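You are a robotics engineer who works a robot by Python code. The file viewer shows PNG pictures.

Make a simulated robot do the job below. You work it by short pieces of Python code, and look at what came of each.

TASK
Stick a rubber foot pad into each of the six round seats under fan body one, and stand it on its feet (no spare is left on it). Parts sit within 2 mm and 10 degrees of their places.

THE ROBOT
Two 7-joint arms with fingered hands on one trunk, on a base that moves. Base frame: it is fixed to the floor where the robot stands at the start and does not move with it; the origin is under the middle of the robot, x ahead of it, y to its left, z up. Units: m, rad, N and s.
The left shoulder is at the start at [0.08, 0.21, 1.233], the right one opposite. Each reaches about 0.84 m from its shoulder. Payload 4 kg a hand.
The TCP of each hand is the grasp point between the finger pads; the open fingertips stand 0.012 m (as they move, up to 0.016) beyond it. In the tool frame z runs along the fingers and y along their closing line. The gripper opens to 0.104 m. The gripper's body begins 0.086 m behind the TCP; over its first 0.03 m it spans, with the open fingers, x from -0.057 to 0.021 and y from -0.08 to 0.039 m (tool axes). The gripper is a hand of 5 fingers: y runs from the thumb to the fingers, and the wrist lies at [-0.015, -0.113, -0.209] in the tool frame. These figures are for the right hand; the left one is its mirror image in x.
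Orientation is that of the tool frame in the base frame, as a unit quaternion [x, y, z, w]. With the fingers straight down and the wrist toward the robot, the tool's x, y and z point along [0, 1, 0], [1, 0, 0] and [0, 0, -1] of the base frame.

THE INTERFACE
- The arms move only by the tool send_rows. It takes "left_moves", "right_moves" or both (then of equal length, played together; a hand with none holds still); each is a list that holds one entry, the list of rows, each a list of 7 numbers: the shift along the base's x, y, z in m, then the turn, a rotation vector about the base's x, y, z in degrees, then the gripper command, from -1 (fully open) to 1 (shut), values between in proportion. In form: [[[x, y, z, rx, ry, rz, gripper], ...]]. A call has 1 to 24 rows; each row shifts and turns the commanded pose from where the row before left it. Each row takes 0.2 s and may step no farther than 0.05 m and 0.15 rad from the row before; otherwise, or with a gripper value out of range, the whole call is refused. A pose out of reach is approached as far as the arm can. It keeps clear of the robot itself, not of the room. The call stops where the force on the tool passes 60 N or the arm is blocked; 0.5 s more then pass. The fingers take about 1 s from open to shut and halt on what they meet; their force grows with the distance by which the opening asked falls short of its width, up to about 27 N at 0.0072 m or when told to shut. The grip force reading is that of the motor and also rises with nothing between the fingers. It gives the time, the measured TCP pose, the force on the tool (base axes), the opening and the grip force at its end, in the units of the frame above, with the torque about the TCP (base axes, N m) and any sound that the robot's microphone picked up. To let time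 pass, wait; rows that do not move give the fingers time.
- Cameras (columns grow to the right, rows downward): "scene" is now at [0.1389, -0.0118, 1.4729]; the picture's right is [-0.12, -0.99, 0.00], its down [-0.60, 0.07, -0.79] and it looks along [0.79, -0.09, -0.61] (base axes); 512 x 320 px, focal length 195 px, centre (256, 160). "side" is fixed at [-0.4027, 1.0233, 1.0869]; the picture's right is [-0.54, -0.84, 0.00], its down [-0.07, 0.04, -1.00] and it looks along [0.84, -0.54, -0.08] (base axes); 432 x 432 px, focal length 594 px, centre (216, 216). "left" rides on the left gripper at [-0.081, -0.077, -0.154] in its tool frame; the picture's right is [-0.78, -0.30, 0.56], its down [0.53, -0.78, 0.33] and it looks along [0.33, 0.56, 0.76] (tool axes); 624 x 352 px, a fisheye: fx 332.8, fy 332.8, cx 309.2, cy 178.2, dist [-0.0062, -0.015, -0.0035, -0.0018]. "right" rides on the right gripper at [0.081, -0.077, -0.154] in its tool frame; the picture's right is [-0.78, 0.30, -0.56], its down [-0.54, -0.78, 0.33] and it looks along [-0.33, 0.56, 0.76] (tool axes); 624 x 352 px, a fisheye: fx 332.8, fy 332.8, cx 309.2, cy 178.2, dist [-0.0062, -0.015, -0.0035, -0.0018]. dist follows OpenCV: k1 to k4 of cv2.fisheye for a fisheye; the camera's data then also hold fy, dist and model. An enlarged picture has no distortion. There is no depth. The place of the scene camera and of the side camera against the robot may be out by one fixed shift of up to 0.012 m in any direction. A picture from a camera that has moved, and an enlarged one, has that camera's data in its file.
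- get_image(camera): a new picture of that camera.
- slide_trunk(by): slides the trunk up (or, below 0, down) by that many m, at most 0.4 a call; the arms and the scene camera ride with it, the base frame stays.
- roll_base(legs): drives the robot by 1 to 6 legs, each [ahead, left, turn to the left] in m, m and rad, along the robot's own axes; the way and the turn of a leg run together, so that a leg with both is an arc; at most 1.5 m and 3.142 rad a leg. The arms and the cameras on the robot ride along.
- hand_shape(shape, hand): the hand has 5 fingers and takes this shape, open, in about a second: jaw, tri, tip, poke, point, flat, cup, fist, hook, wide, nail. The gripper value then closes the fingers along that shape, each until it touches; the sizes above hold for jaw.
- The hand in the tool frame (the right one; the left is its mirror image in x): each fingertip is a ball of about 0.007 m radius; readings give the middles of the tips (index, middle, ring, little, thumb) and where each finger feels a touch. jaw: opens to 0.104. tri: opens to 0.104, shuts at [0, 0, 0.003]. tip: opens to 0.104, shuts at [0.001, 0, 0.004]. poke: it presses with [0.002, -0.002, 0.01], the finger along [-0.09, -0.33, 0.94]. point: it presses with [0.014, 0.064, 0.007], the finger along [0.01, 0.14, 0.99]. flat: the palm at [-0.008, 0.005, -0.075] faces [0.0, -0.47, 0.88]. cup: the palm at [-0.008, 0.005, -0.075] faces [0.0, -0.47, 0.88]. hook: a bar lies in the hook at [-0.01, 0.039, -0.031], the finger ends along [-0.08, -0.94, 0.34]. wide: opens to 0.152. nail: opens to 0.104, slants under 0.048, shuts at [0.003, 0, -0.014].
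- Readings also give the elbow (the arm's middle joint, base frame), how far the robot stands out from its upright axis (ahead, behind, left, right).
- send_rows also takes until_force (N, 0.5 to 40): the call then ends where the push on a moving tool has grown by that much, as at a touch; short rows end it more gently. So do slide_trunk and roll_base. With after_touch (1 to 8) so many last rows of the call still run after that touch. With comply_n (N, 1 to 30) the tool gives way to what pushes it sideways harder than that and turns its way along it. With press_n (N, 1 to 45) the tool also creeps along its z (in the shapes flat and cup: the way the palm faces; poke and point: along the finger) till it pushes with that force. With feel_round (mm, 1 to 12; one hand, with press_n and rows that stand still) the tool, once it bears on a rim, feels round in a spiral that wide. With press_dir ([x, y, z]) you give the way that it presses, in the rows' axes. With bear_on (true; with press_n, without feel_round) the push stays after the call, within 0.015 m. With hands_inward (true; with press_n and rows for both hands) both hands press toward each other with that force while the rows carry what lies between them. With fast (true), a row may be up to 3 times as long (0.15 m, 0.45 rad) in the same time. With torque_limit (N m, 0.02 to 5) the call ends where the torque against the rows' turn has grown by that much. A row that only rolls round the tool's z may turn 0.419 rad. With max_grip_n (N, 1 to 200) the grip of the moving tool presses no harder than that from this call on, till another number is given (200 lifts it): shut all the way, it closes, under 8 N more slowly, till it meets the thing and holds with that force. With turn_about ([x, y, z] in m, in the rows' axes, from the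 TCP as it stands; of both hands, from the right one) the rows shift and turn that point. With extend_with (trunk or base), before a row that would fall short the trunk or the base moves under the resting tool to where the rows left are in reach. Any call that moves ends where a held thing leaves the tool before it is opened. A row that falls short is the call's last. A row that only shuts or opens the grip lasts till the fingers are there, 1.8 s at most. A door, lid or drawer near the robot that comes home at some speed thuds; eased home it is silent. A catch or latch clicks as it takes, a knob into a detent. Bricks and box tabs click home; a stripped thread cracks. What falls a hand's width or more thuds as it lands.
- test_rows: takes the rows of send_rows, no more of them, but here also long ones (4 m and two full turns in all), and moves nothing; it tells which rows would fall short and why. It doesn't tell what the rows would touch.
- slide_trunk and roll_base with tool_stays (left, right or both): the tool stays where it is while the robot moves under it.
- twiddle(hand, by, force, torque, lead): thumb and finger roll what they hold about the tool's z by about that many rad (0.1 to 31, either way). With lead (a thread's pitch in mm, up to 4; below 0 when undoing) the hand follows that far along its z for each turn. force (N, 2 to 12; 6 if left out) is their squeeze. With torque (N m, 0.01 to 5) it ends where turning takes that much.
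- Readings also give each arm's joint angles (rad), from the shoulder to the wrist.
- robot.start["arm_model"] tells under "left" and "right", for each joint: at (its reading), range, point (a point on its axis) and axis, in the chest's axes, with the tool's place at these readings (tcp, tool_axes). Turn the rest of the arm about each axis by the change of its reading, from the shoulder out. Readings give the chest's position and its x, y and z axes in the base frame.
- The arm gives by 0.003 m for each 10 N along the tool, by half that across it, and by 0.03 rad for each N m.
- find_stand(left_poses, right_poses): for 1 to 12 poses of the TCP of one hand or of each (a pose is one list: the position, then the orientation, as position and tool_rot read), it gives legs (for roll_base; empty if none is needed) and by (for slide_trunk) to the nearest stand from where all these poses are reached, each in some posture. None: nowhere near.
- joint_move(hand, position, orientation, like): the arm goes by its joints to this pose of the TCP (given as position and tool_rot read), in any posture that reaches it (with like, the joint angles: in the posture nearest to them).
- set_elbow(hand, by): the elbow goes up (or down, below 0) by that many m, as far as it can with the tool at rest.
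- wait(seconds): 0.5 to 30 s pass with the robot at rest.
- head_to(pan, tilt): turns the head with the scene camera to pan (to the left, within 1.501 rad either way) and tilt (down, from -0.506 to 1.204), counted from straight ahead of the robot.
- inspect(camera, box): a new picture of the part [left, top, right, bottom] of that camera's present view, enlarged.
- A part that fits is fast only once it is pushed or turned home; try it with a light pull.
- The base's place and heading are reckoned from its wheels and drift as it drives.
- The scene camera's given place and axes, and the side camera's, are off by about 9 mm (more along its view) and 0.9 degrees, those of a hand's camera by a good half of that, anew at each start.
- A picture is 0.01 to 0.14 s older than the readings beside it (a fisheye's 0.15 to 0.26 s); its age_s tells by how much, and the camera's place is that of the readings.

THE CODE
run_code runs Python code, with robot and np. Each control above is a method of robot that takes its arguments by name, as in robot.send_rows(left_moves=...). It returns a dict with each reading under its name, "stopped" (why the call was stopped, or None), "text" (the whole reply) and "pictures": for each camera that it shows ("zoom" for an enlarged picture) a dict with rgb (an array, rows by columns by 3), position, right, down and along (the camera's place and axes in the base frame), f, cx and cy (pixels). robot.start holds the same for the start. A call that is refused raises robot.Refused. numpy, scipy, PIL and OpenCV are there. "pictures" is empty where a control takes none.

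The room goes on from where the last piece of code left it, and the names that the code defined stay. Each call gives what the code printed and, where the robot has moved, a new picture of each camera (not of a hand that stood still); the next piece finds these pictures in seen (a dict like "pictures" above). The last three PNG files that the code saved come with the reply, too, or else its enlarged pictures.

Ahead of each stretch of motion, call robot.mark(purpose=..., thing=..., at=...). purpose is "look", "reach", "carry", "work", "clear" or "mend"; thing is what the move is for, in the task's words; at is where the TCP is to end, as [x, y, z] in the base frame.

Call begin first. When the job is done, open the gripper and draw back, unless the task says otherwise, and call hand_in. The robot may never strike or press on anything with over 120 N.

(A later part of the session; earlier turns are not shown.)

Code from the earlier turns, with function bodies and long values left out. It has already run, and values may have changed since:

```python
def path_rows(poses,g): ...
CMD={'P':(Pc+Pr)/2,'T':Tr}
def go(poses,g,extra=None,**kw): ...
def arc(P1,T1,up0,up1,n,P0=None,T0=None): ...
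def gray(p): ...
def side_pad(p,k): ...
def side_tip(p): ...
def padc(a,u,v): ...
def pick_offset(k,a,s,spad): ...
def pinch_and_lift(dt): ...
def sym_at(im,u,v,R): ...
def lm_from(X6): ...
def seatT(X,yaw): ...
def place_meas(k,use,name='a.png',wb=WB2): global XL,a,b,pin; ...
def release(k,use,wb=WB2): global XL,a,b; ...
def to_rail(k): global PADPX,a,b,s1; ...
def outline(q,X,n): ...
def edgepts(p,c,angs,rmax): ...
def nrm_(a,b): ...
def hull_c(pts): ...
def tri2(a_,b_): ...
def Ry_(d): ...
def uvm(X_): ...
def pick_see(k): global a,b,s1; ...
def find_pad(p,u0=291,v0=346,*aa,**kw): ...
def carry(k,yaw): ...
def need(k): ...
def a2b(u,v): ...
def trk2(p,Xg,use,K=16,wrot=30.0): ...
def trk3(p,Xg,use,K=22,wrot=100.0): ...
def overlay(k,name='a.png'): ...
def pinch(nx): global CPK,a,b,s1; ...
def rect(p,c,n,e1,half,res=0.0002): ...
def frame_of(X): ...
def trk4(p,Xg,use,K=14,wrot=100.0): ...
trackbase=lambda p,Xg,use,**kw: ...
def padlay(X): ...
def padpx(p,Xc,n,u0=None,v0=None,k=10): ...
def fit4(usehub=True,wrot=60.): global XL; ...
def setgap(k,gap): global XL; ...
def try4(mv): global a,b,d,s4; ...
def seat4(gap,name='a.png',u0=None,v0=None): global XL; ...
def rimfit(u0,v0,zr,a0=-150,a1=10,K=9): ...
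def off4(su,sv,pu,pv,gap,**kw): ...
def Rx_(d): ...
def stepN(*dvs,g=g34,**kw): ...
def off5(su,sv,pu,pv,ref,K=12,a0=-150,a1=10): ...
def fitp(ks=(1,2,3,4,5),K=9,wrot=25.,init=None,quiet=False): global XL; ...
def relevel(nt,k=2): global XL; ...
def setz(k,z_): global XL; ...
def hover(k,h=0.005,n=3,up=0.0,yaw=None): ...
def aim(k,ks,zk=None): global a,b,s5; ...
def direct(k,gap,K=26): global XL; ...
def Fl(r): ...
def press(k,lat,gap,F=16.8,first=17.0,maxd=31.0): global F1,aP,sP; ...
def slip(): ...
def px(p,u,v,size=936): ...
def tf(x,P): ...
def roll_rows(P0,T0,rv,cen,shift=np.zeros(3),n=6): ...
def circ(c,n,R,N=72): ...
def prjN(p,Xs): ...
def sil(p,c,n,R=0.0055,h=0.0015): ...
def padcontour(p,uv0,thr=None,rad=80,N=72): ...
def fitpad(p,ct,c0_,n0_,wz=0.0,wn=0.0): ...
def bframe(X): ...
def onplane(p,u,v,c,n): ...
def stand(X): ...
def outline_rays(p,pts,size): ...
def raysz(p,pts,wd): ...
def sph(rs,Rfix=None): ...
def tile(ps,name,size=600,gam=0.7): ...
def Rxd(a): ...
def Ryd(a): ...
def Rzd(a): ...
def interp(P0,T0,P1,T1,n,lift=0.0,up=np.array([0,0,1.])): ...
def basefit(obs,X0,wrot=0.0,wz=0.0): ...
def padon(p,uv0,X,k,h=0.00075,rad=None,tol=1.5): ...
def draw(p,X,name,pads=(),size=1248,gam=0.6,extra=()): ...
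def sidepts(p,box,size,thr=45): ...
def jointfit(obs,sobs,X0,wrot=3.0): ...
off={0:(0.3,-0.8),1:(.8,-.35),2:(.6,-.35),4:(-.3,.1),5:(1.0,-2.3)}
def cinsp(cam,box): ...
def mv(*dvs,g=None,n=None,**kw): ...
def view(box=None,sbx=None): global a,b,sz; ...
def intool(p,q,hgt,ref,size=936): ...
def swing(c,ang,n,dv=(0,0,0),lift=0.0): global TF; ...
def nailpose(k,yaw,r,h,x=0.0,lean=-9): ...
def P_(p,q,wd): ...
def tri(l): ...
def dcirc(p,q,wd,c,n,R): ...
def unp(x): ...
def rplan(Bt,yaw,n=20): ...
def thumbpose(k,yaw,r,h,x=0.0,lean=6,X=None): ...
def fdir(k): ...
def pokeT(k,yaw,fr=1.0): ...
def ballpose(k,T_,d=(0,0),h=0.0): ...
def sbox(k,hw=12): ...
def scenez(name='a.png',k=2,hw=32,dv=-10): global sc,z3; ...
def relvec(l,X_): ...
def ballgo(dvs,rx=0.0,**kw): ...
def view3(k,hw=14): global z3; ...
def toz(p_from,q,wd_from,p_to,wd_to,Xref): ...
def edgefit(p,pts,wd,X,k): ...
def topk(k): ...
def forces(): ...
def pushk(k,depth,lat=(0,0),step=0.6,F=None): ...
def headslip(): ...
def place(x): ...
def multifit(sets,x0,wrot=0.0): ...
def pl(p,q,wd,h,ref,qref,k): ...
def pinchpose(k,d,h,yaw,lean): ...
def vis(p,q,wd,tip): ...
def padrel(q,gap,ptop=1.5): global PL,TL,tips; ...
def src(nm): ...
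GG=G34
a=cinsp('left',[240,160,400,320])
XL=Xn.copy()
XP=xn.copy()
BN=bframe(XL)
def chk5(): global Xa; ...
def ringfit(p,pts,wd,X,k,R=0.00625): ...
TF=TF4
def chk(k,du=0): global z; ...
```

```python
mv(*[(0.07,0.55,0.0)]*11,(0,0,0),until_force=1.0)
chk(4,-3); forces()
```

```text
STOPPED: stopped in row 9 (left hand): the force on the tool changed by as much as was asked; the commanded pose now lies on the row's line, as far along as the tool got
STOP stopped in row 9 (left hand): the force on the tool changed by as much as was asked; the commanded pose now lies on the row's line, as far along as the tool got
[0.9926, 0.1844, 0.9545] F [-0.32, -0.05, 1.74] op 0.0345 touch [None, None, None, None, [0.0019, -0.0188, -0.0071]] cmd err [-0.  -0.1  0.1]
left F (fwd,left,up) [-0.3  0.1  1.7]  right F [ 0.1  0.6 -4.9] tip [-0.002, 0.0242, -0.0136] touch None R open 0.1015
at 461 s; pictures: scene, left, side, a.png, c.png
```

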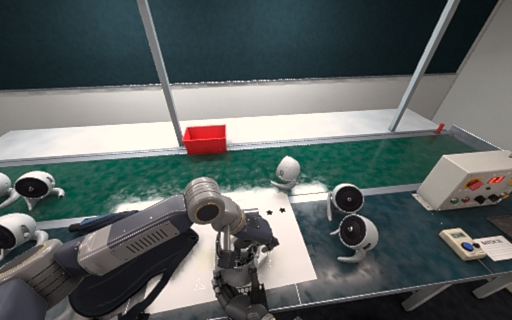

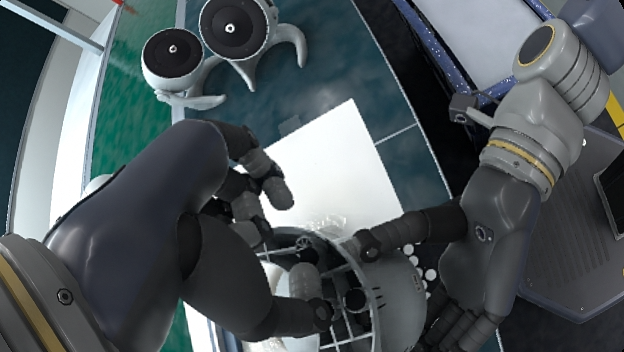

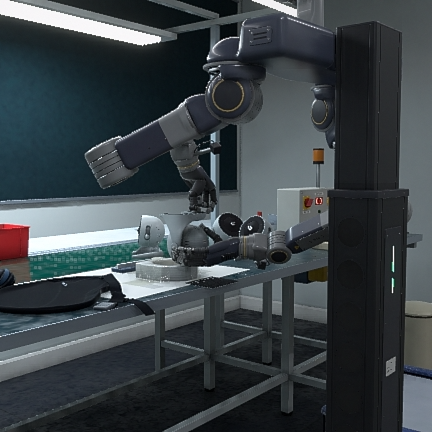

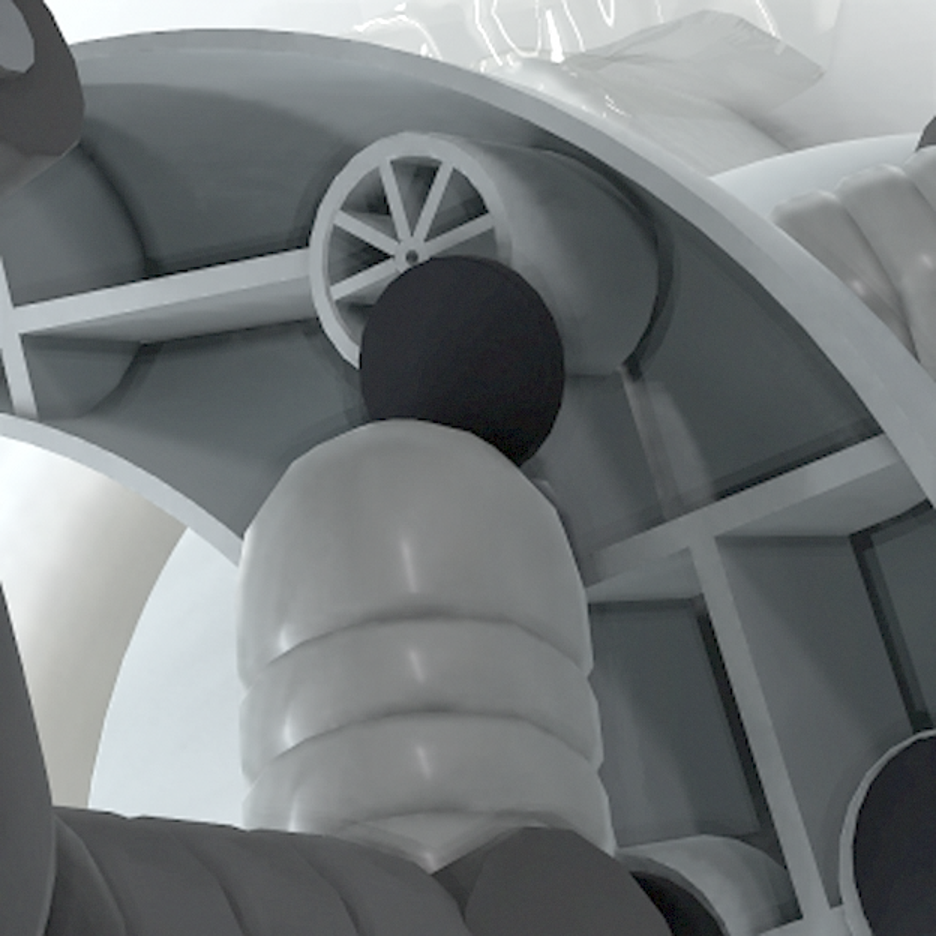

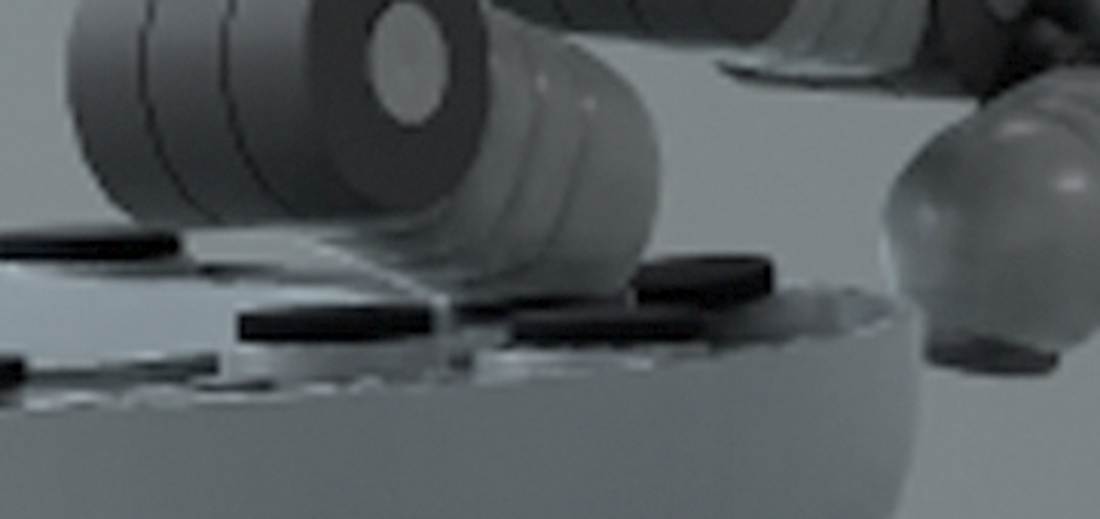

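```python
mv((0.08,0.5,-0.2),(0.08,0.5,-0.2),(0.08,0.5,-0.15),*[(0.08,0.5,-0.03)]*5,(0,0,0),until_force=1.2)
chk(4,-3); forces()
```

```text
[0.9947, 0.1814, 0.9551] F [-0.1, 0.32, 0.41] op 0.034 touch [None, None, None, None, [0.0011, -0.0194, -0.0082]] cmd err [-0.2 -0.5  0.2]
left F (fwd,left,up) [0.  0.3 0.4]  right F [ 0.  -0.3 -3.7] tip [-0.002, 0.0242, -0.0136] touch None R open 0.1014
at 464 s; pictures: scene, left, side, a.png, c.png
```

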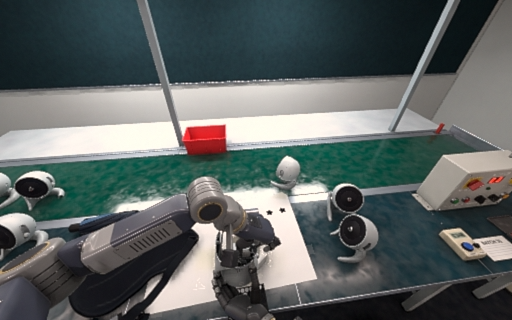

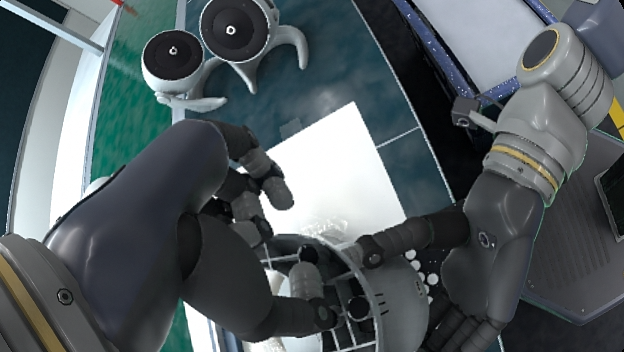

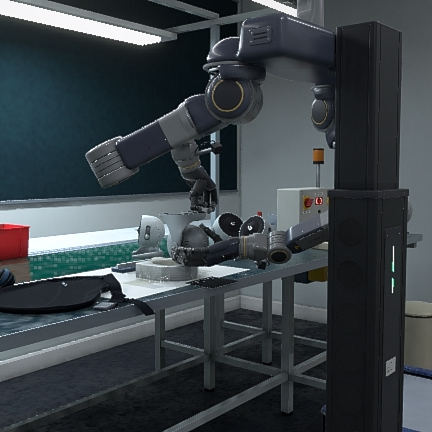

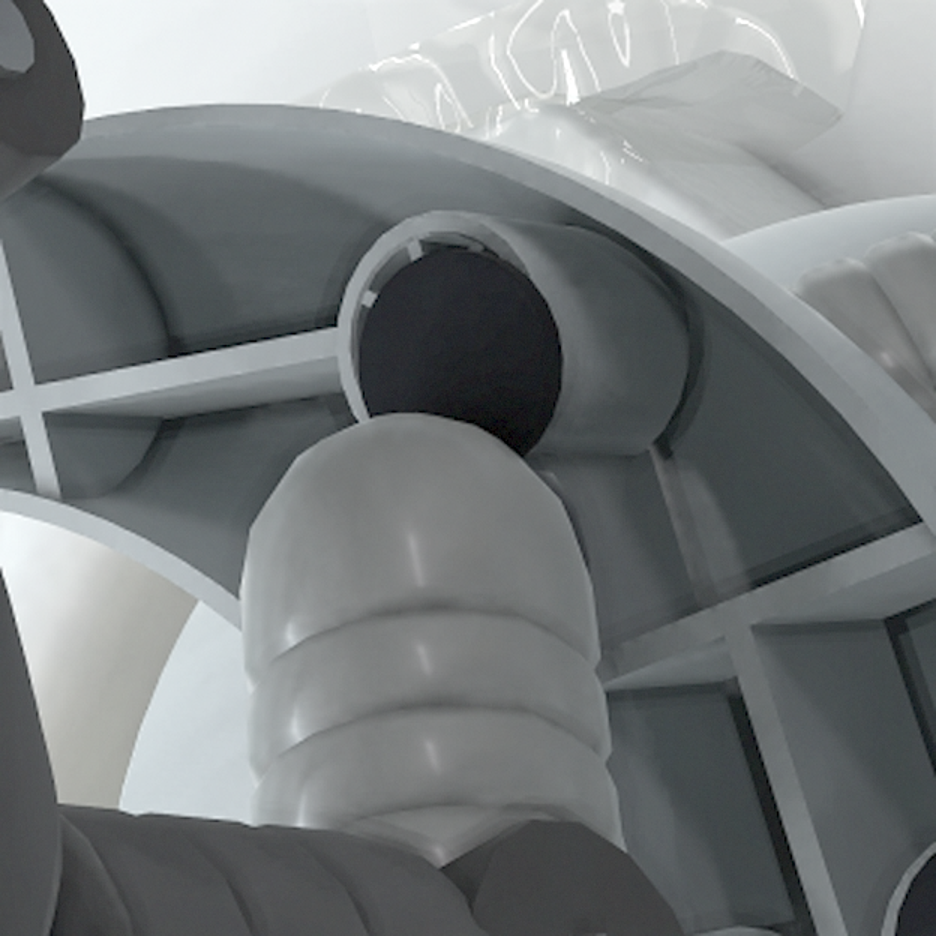

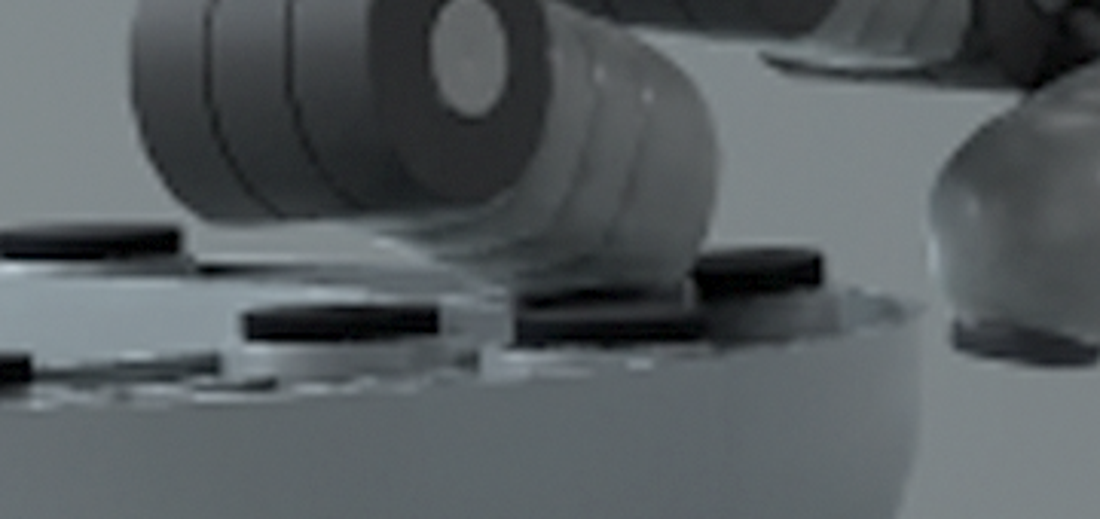

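```python
Xr,dx,res=ringfit(a,[(355,415),(340,375),(338,320),(352,275),(385,232),(430,211),(470,214),(510,240)],936,XL,4); print(dx,res)
o=padon(a,px(a,460,355),Xr,4); dT=BN@np.r_[o[0],0]@TF; print(o[:3], 'in TF',np.round(dT,2))
draw(a,Xr,'b.png',pads=[o[3]],size=936)
```

```text
[ 3.76 -1.63] [ 0.09  0.   -0.03 -0.04  0.01  0.04  0.03  0.01]
(array([-1.08,  2.05]), 45, np.float64(0.23)) in TF [-0.85 -2.15  0.  ]
at 464 s; pictures: b.png
```

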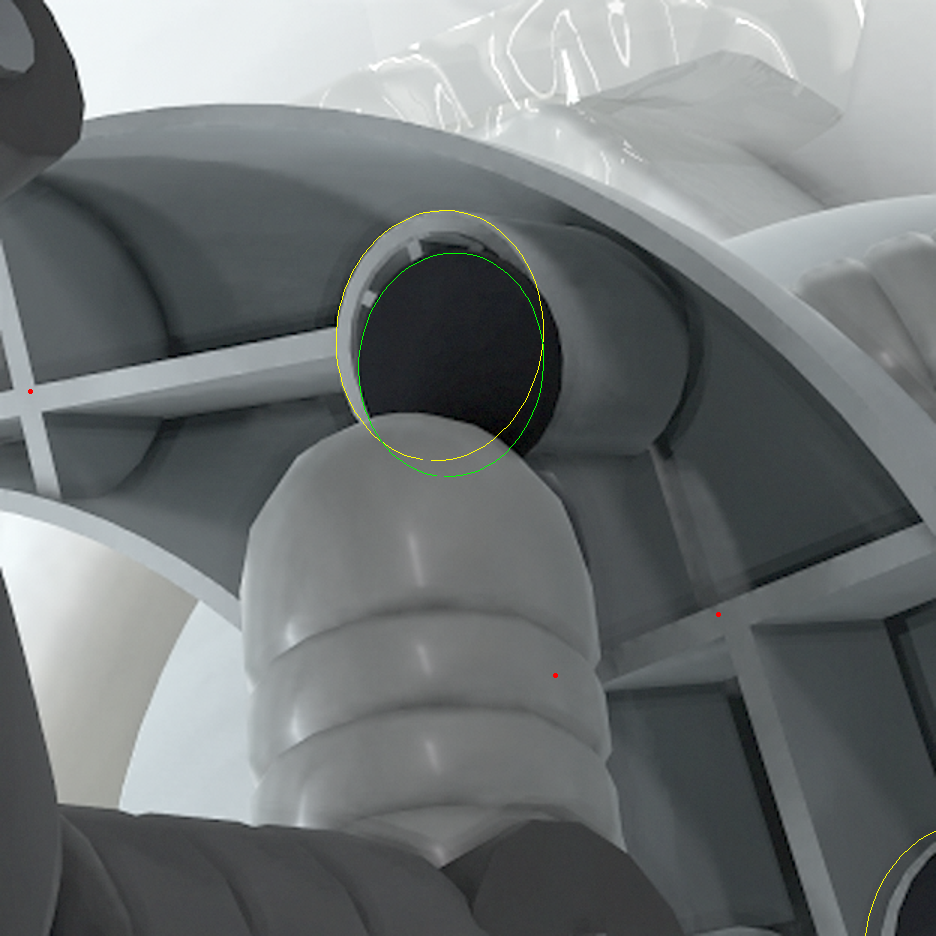

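```python
mv(*[(0.2,0.45,-0.08)]*4,(0,0,0),until_force=1.0)
chk(4,-3); forces()
```

```text
[0.9971, 0.1792, 0.9558] F [-0.09, -0.06, 0.16] op 0.0341 touch None cmd err [ 0.2  0.7 -0.2]
left F (fwd,left,up) [-0.1 -0.   0.2]  right F [ 0.2 -0.3 -3.2] tip [-0.002, 0.0242, -0.0136] touch None R open 0.1014
at 466 s; pictures: scene, side, a.png, c.png
```

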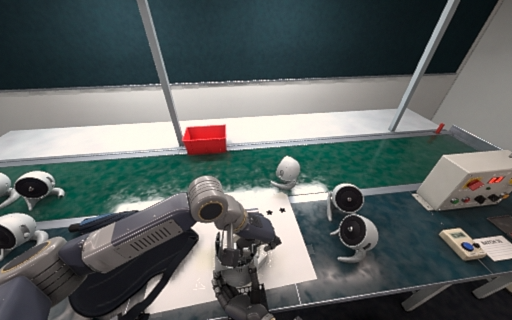

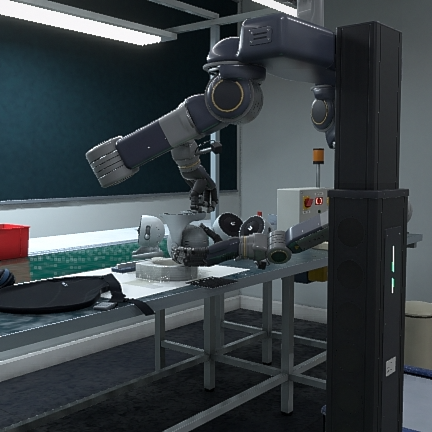

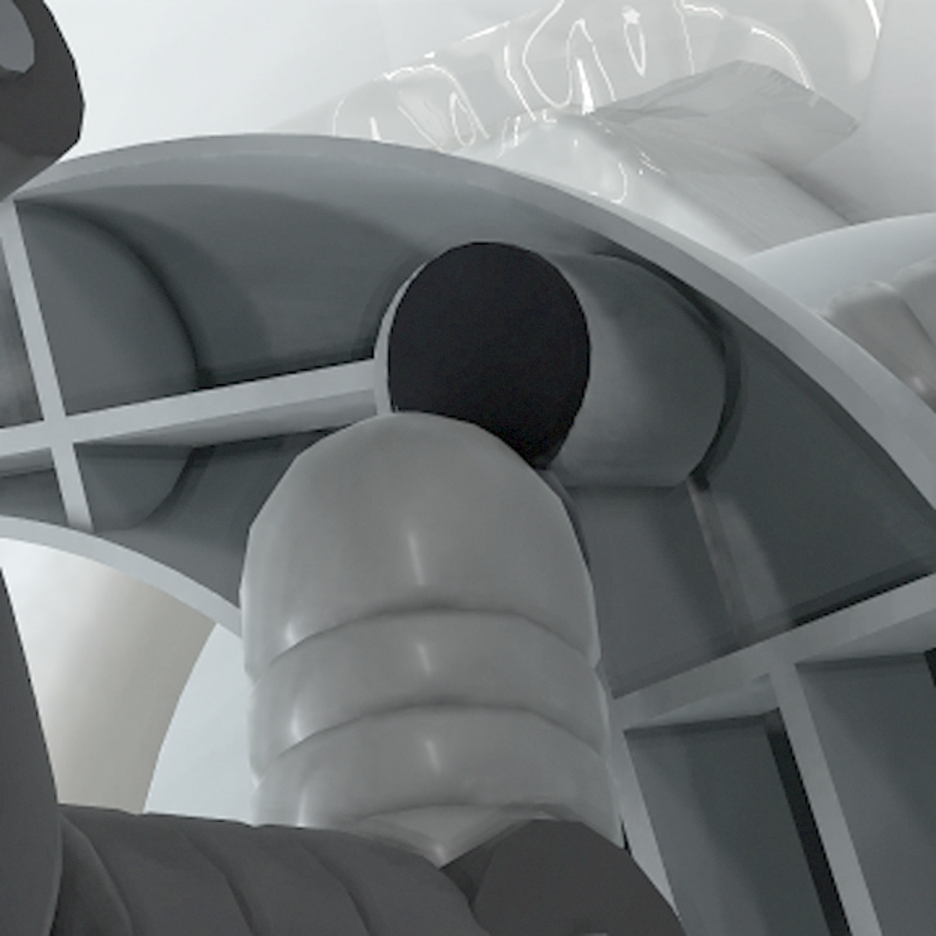

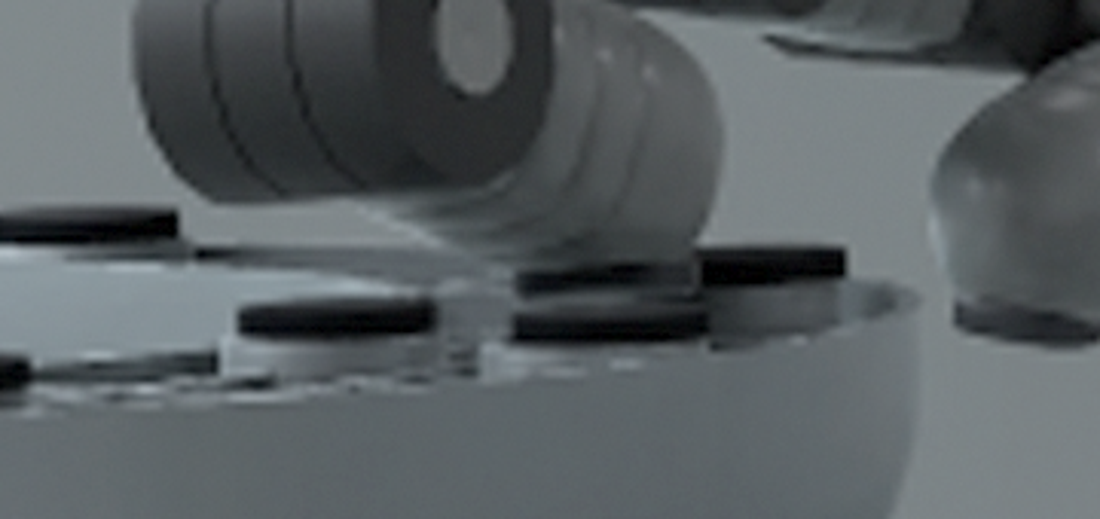

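```python
Xa,xa=multifit([(a,936,{4:(477,367),8:(60,430),10:(771,659)},0.2,False)],XP,wrot=1.0)
Xr,dx,res=ringfit(a,[(378,412),(374,380),(375,345),(383,315),(400,287)],936,Xa,4); print(dx,res)
for X_ in (Xa,Xr):
    o=padon(a,px(a,490,350),X_,4); dT=BN@np.r_[o[0],0]@TF; print(o[:3], 'in TF',np.round(dT,2))
draw(a,Xa,'b.png',pads=[o[3]],size=936)
scenez('a.png')
```

```text
seat3 [974.9 -87.5 967.9] yaw,pitch(front down +),roll(right down +) [21.3  1.2  0.2] shifts [] rms 0.34 max 0.6
[-0.03 -0.12] [ 0.01 -0.05  0.03  0.06 -0.05]
(array([-1.1 , -0.23]), 52, np.float64(0.02)) in TF [-1.12  0.11  0.01]
(array([-1.08, -0.11]), 52, np.float64(0.02)) in TF [-1.09 -0.01  0.01]
at 466 s; pictures: b.png, a.png
```

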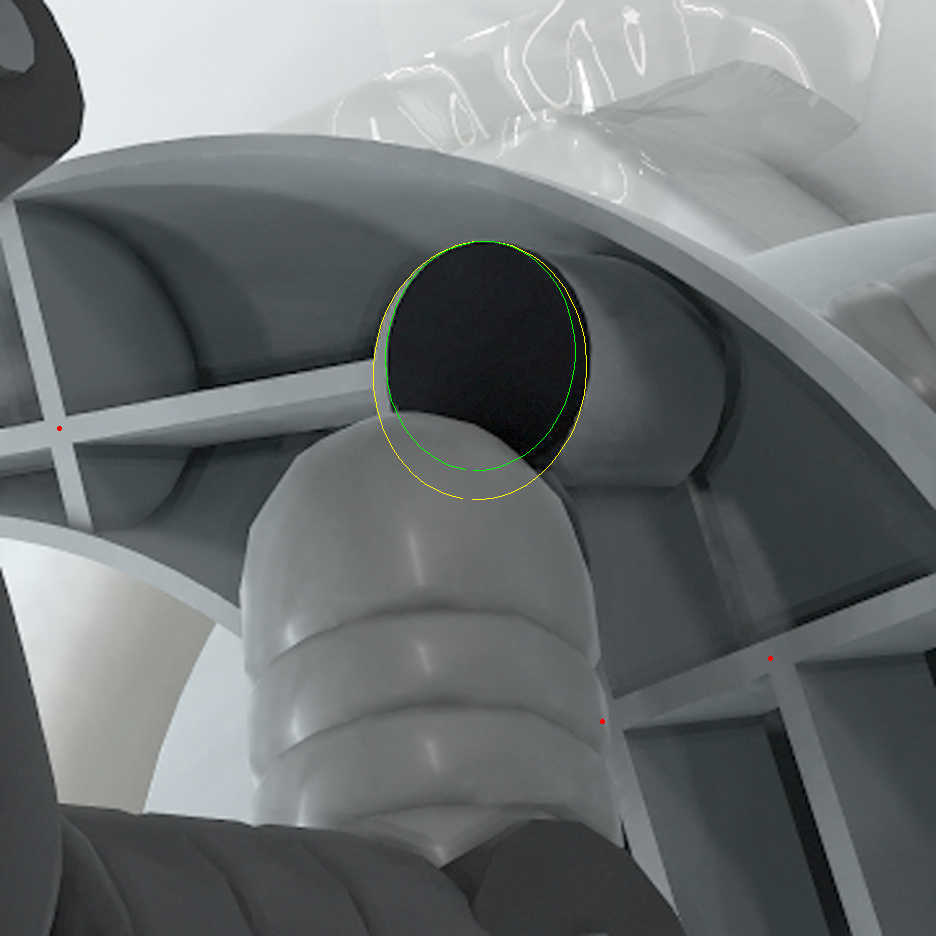

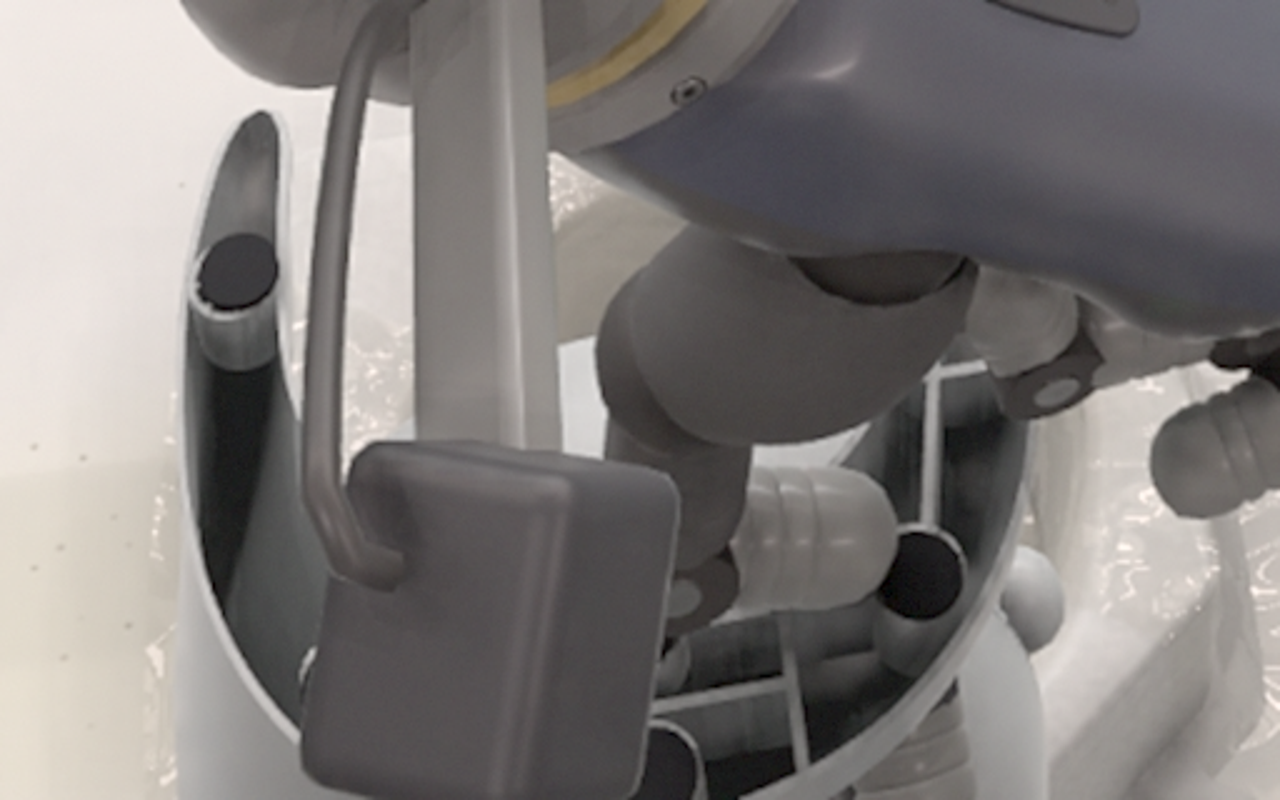

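```python
off[4]=np.array([-1.1,-0.15])
P_a=CMD['P']; T_a=CMD['T']
ps=[(P_a+TF@np.array(d)*1e-3,T_a) for d in [(0,-0.5,0),(0,-1.2,-0.5),(0,-2,-2),(0,-2.5,-6),(0,-2.5,-11)]]
Pt,Tt,TF1=thumbpose(1,-23,1.6+5.5+3.5,3.0)
ps+=interp(ps[-1][0],T_a,Pt+[0,0,0.009],Tt,15,lift=0.008)+[(Pt+[0,0,0.006],Tt),(Pt+[0,0,0.003],Tt),(Pt+[0,0,0.001],Tt),(Pt,Tt)]
rows=path_rows([(P_a,T_a)]+ps,GG); print(len(rows),np.abs(np.array(rows)[:,3:6]).max())
t=robot.test_rows(left_moves=[rows])['text']; print(t)
if t.startswith('every row'):
    robot.mark(purpose='mend',thing='rubber foot pad',at=list(map(float,Pt)))
    go(ps,GG); TF=TF1
    chk(1,0)
```

```text
24 6.392936920836343
every row is in reach
left fingertips at the last pose, as now bent (base frame): [[0.993, 0.257, 0.969], [0.97, 0.268, 1.005], [0.968, 0.285, 1.014], [0.969, 0.296, 1.02], [0.945, 0.258, 0.976]]
[0.9673, 0.2595, 0.9589] F [0.11, 0.04, -0.35] op 0.0341 touch None cmd err [-0.4 -0.9 -1.1]
at 472 s; pictures: scene, left, side, a.png, c.png
```

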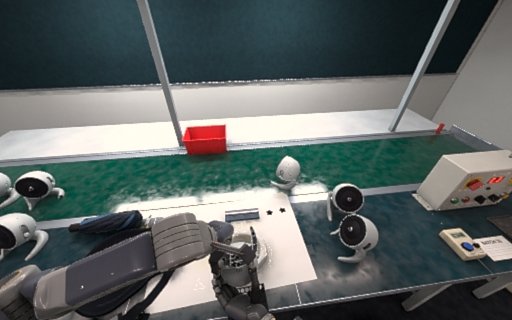

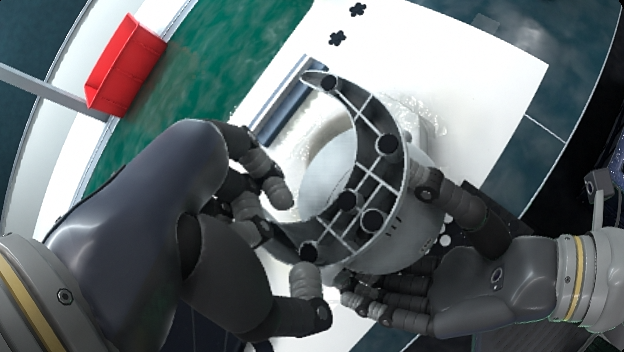

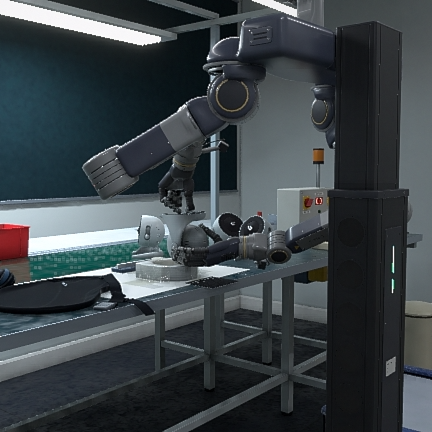

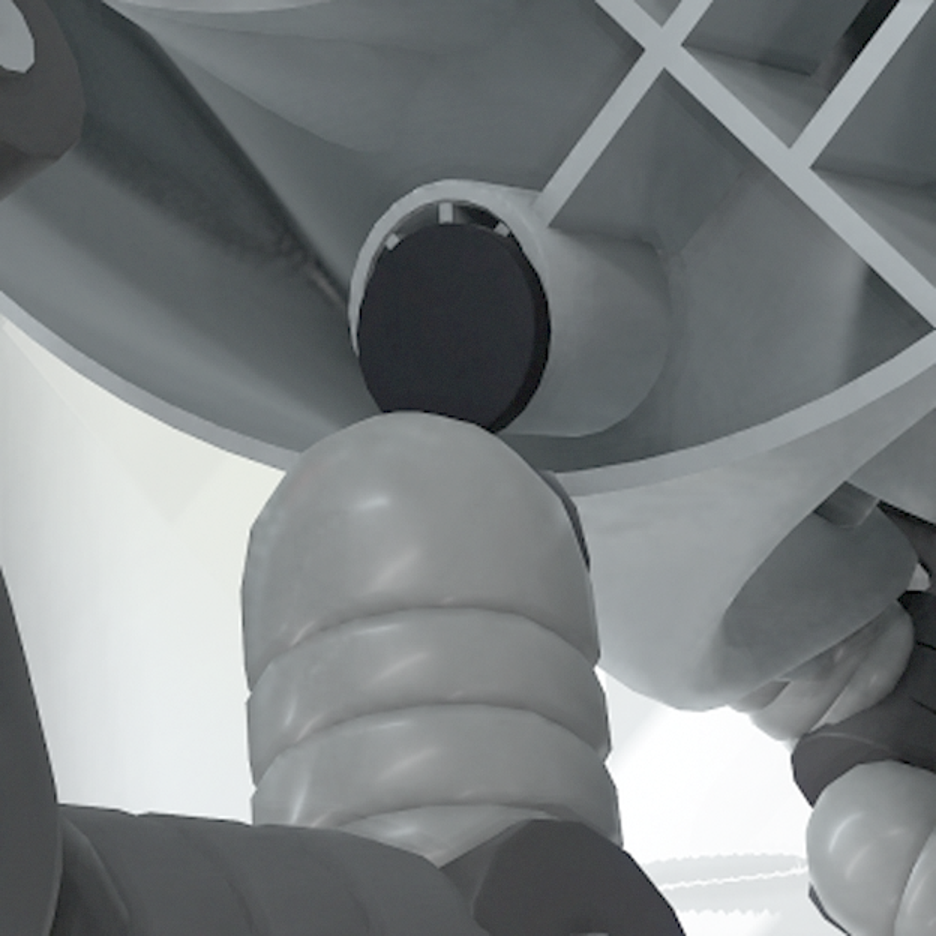

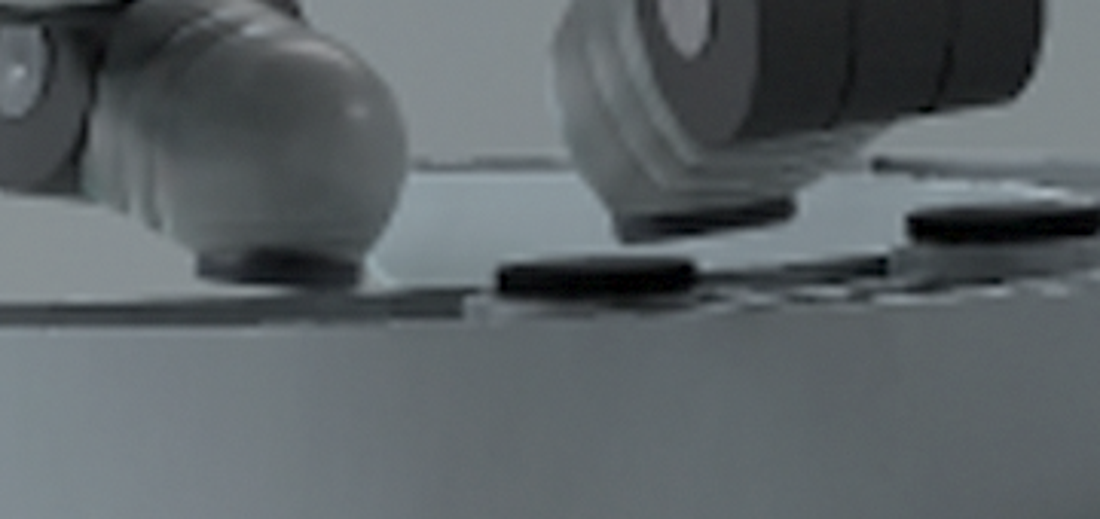

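```python
Xr,dx,res=ringfit(a,[(352,335),(350,300),(362,250),(390,205),(430,182),(470,181),(510,200),(535,235)],936,XL,1); print(dx,res)
o=padon(a,px(a,450,330),Xr,1); dT=BN@np.r_[o[0],0]@TF; print(o[:3], 'in TF',np.round(dT,2))
mv((0.2,0,1.0),(0.2,0,1.0),(0.2,0,0.7),(0,0,0.5),(0,0,0),until_force=0.6)
chk(1,0)
```

```text
[-0.22 -0.26] [-0.01 -0.06 -0.11  0.07  0.07  0.01 -0.   -0.15]
(array([-1.61,  0.75]), 50, np.float64(0.03)) in TF [ 0.07 -1.77  0.01]
[0.9678, 0.2592, 0.9542] F [0.49, -0.13, -0.47] op 0.0341 touch None cmd err [-1.2 -0.3  0.4]
at 473 s; pictures: scene, left, side, a.png, c.png
```

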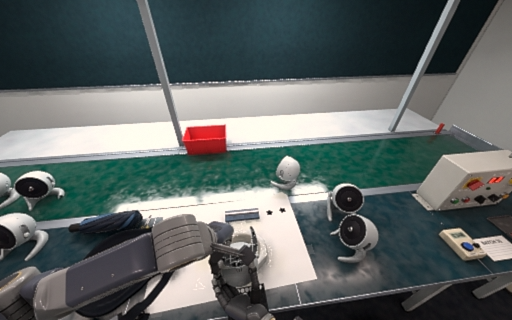

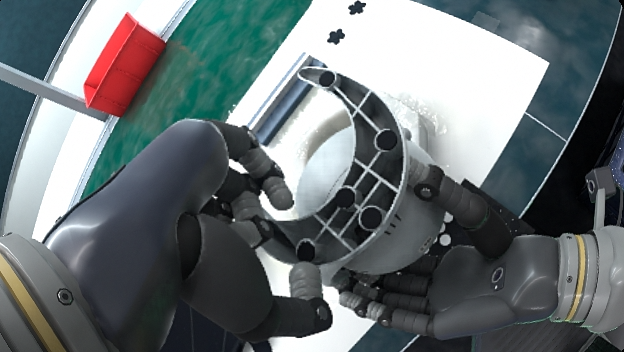

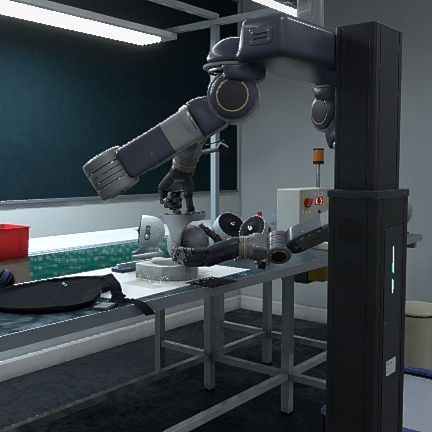

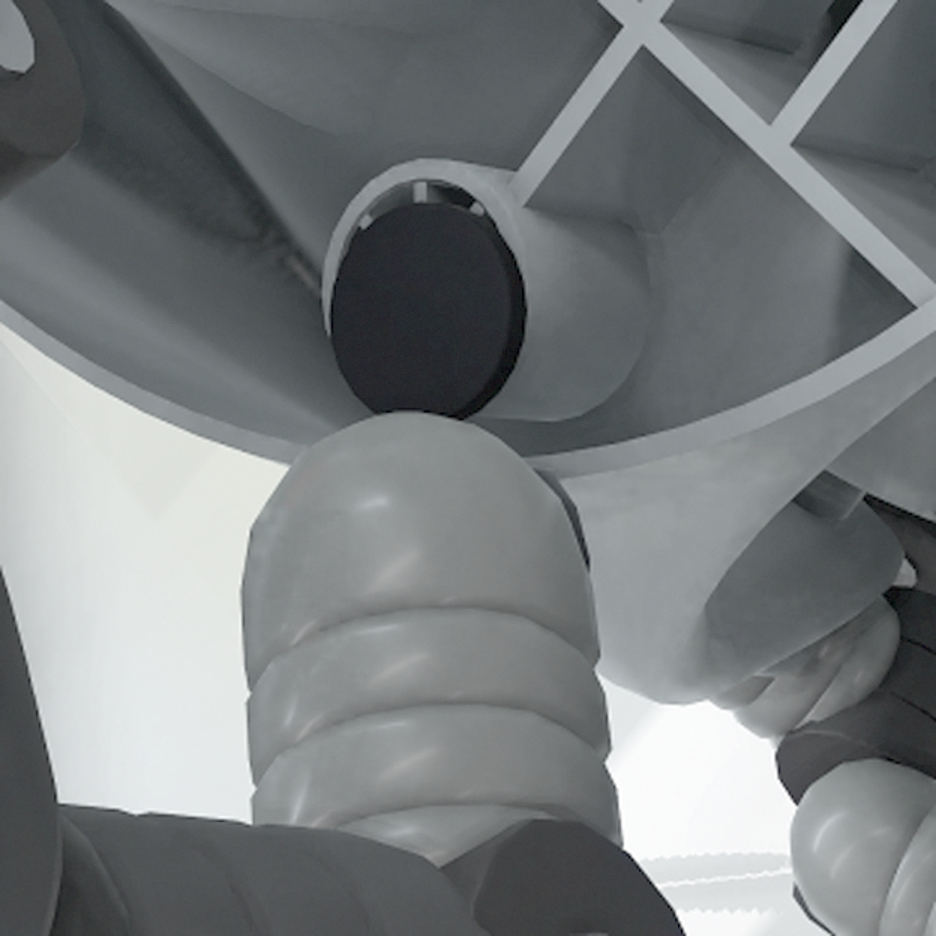

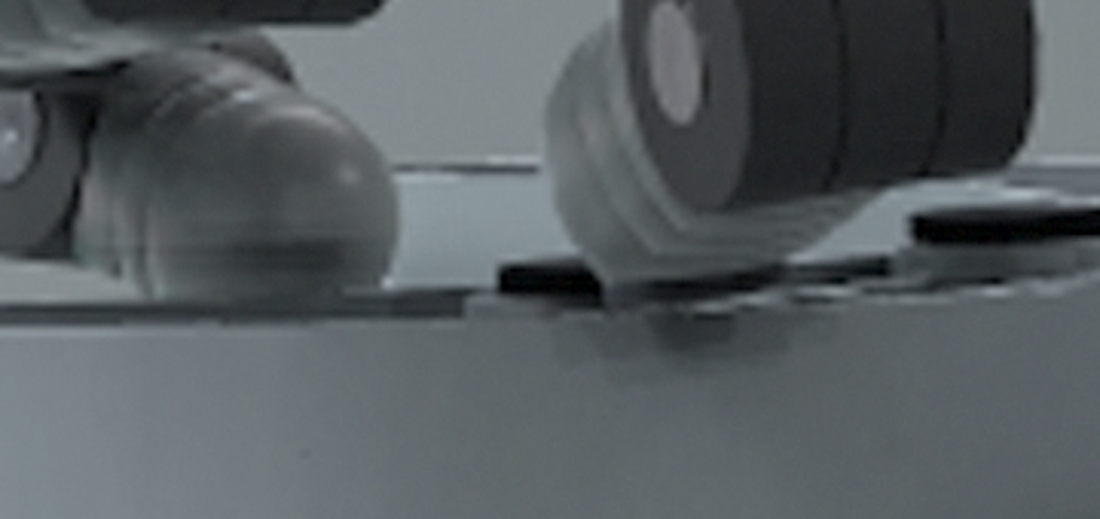

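```python
mv(*[(0.03,0.525,-0.03)]*8,(0,0,0),until_force=0.8)
chk(1,0); forces()
```

```text
[0.9721, 0.2605, 0.9563] F [0.11, -0.09, 0.38] op 0.0341 touch None cmd err [-0.  -0.3 -1.5]
left F (fwd,left,up) [ 0.1 -0.1  0.4]  right F [ 0.4  0.5 -3. ] tip [-0.002, 0.0242, -0.0136] touch None R open 0.101
at 476 s; pictures: scene, left, side, a.png, c.png
```

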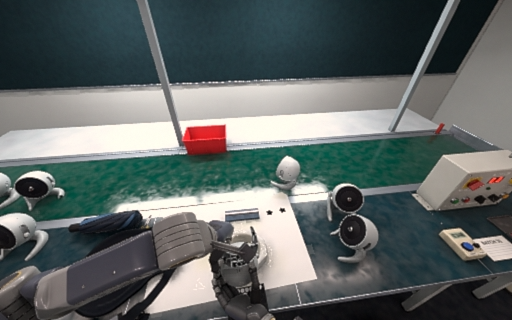

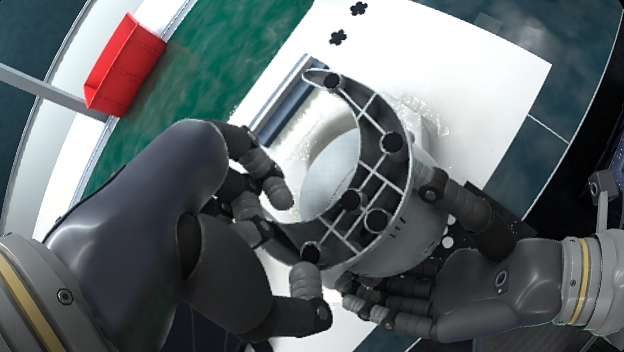

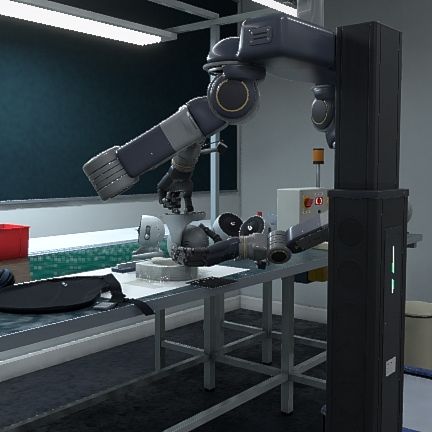

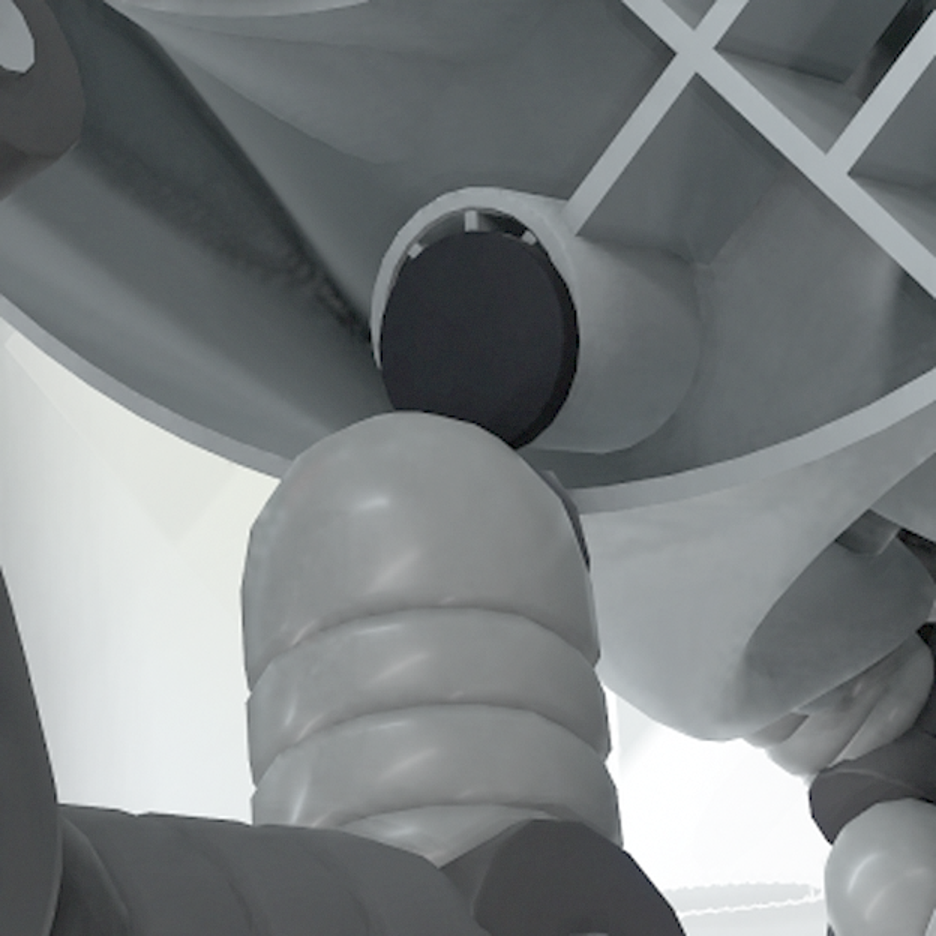

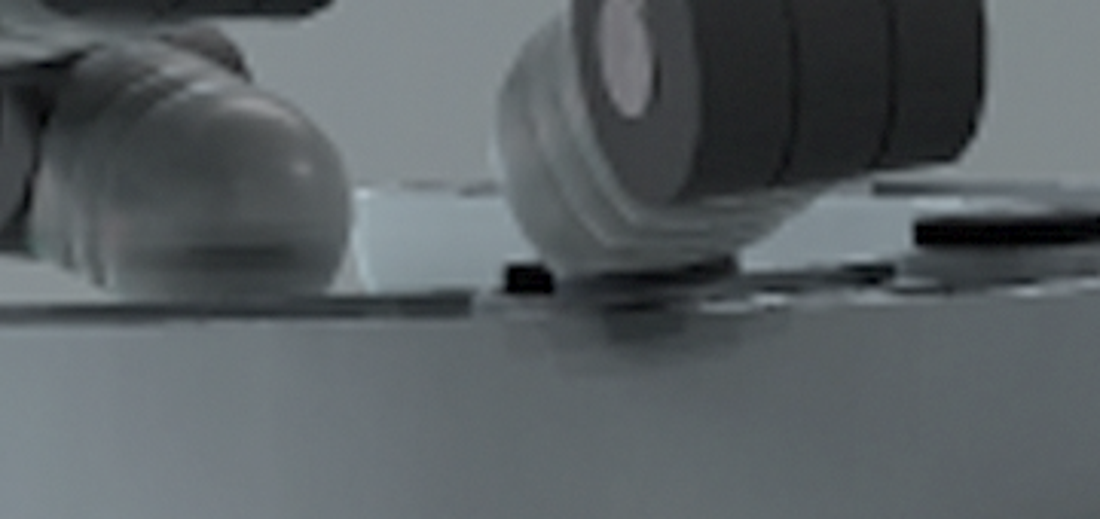

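```python
mv(*[(-0.06,0.52,0.04)]*5,(0,0,0),until_force=0.8)
chk(1,0); forces()
```

```text
[0.9739, 0.2598, 0.9547] F [0.01, 0.3, 0.29] op 0.0341 touch None cmd err [-0.4 -1.  -0.1]
left F (fwd,left,up) [0.1 0.3 0.3]  right F [-0.  -0.3 -3.2] tip [-0.002, 0.0242, -0.0136] touch None R open 0.101
at 478 s; pictures: scene, side, a.png, c.png
```

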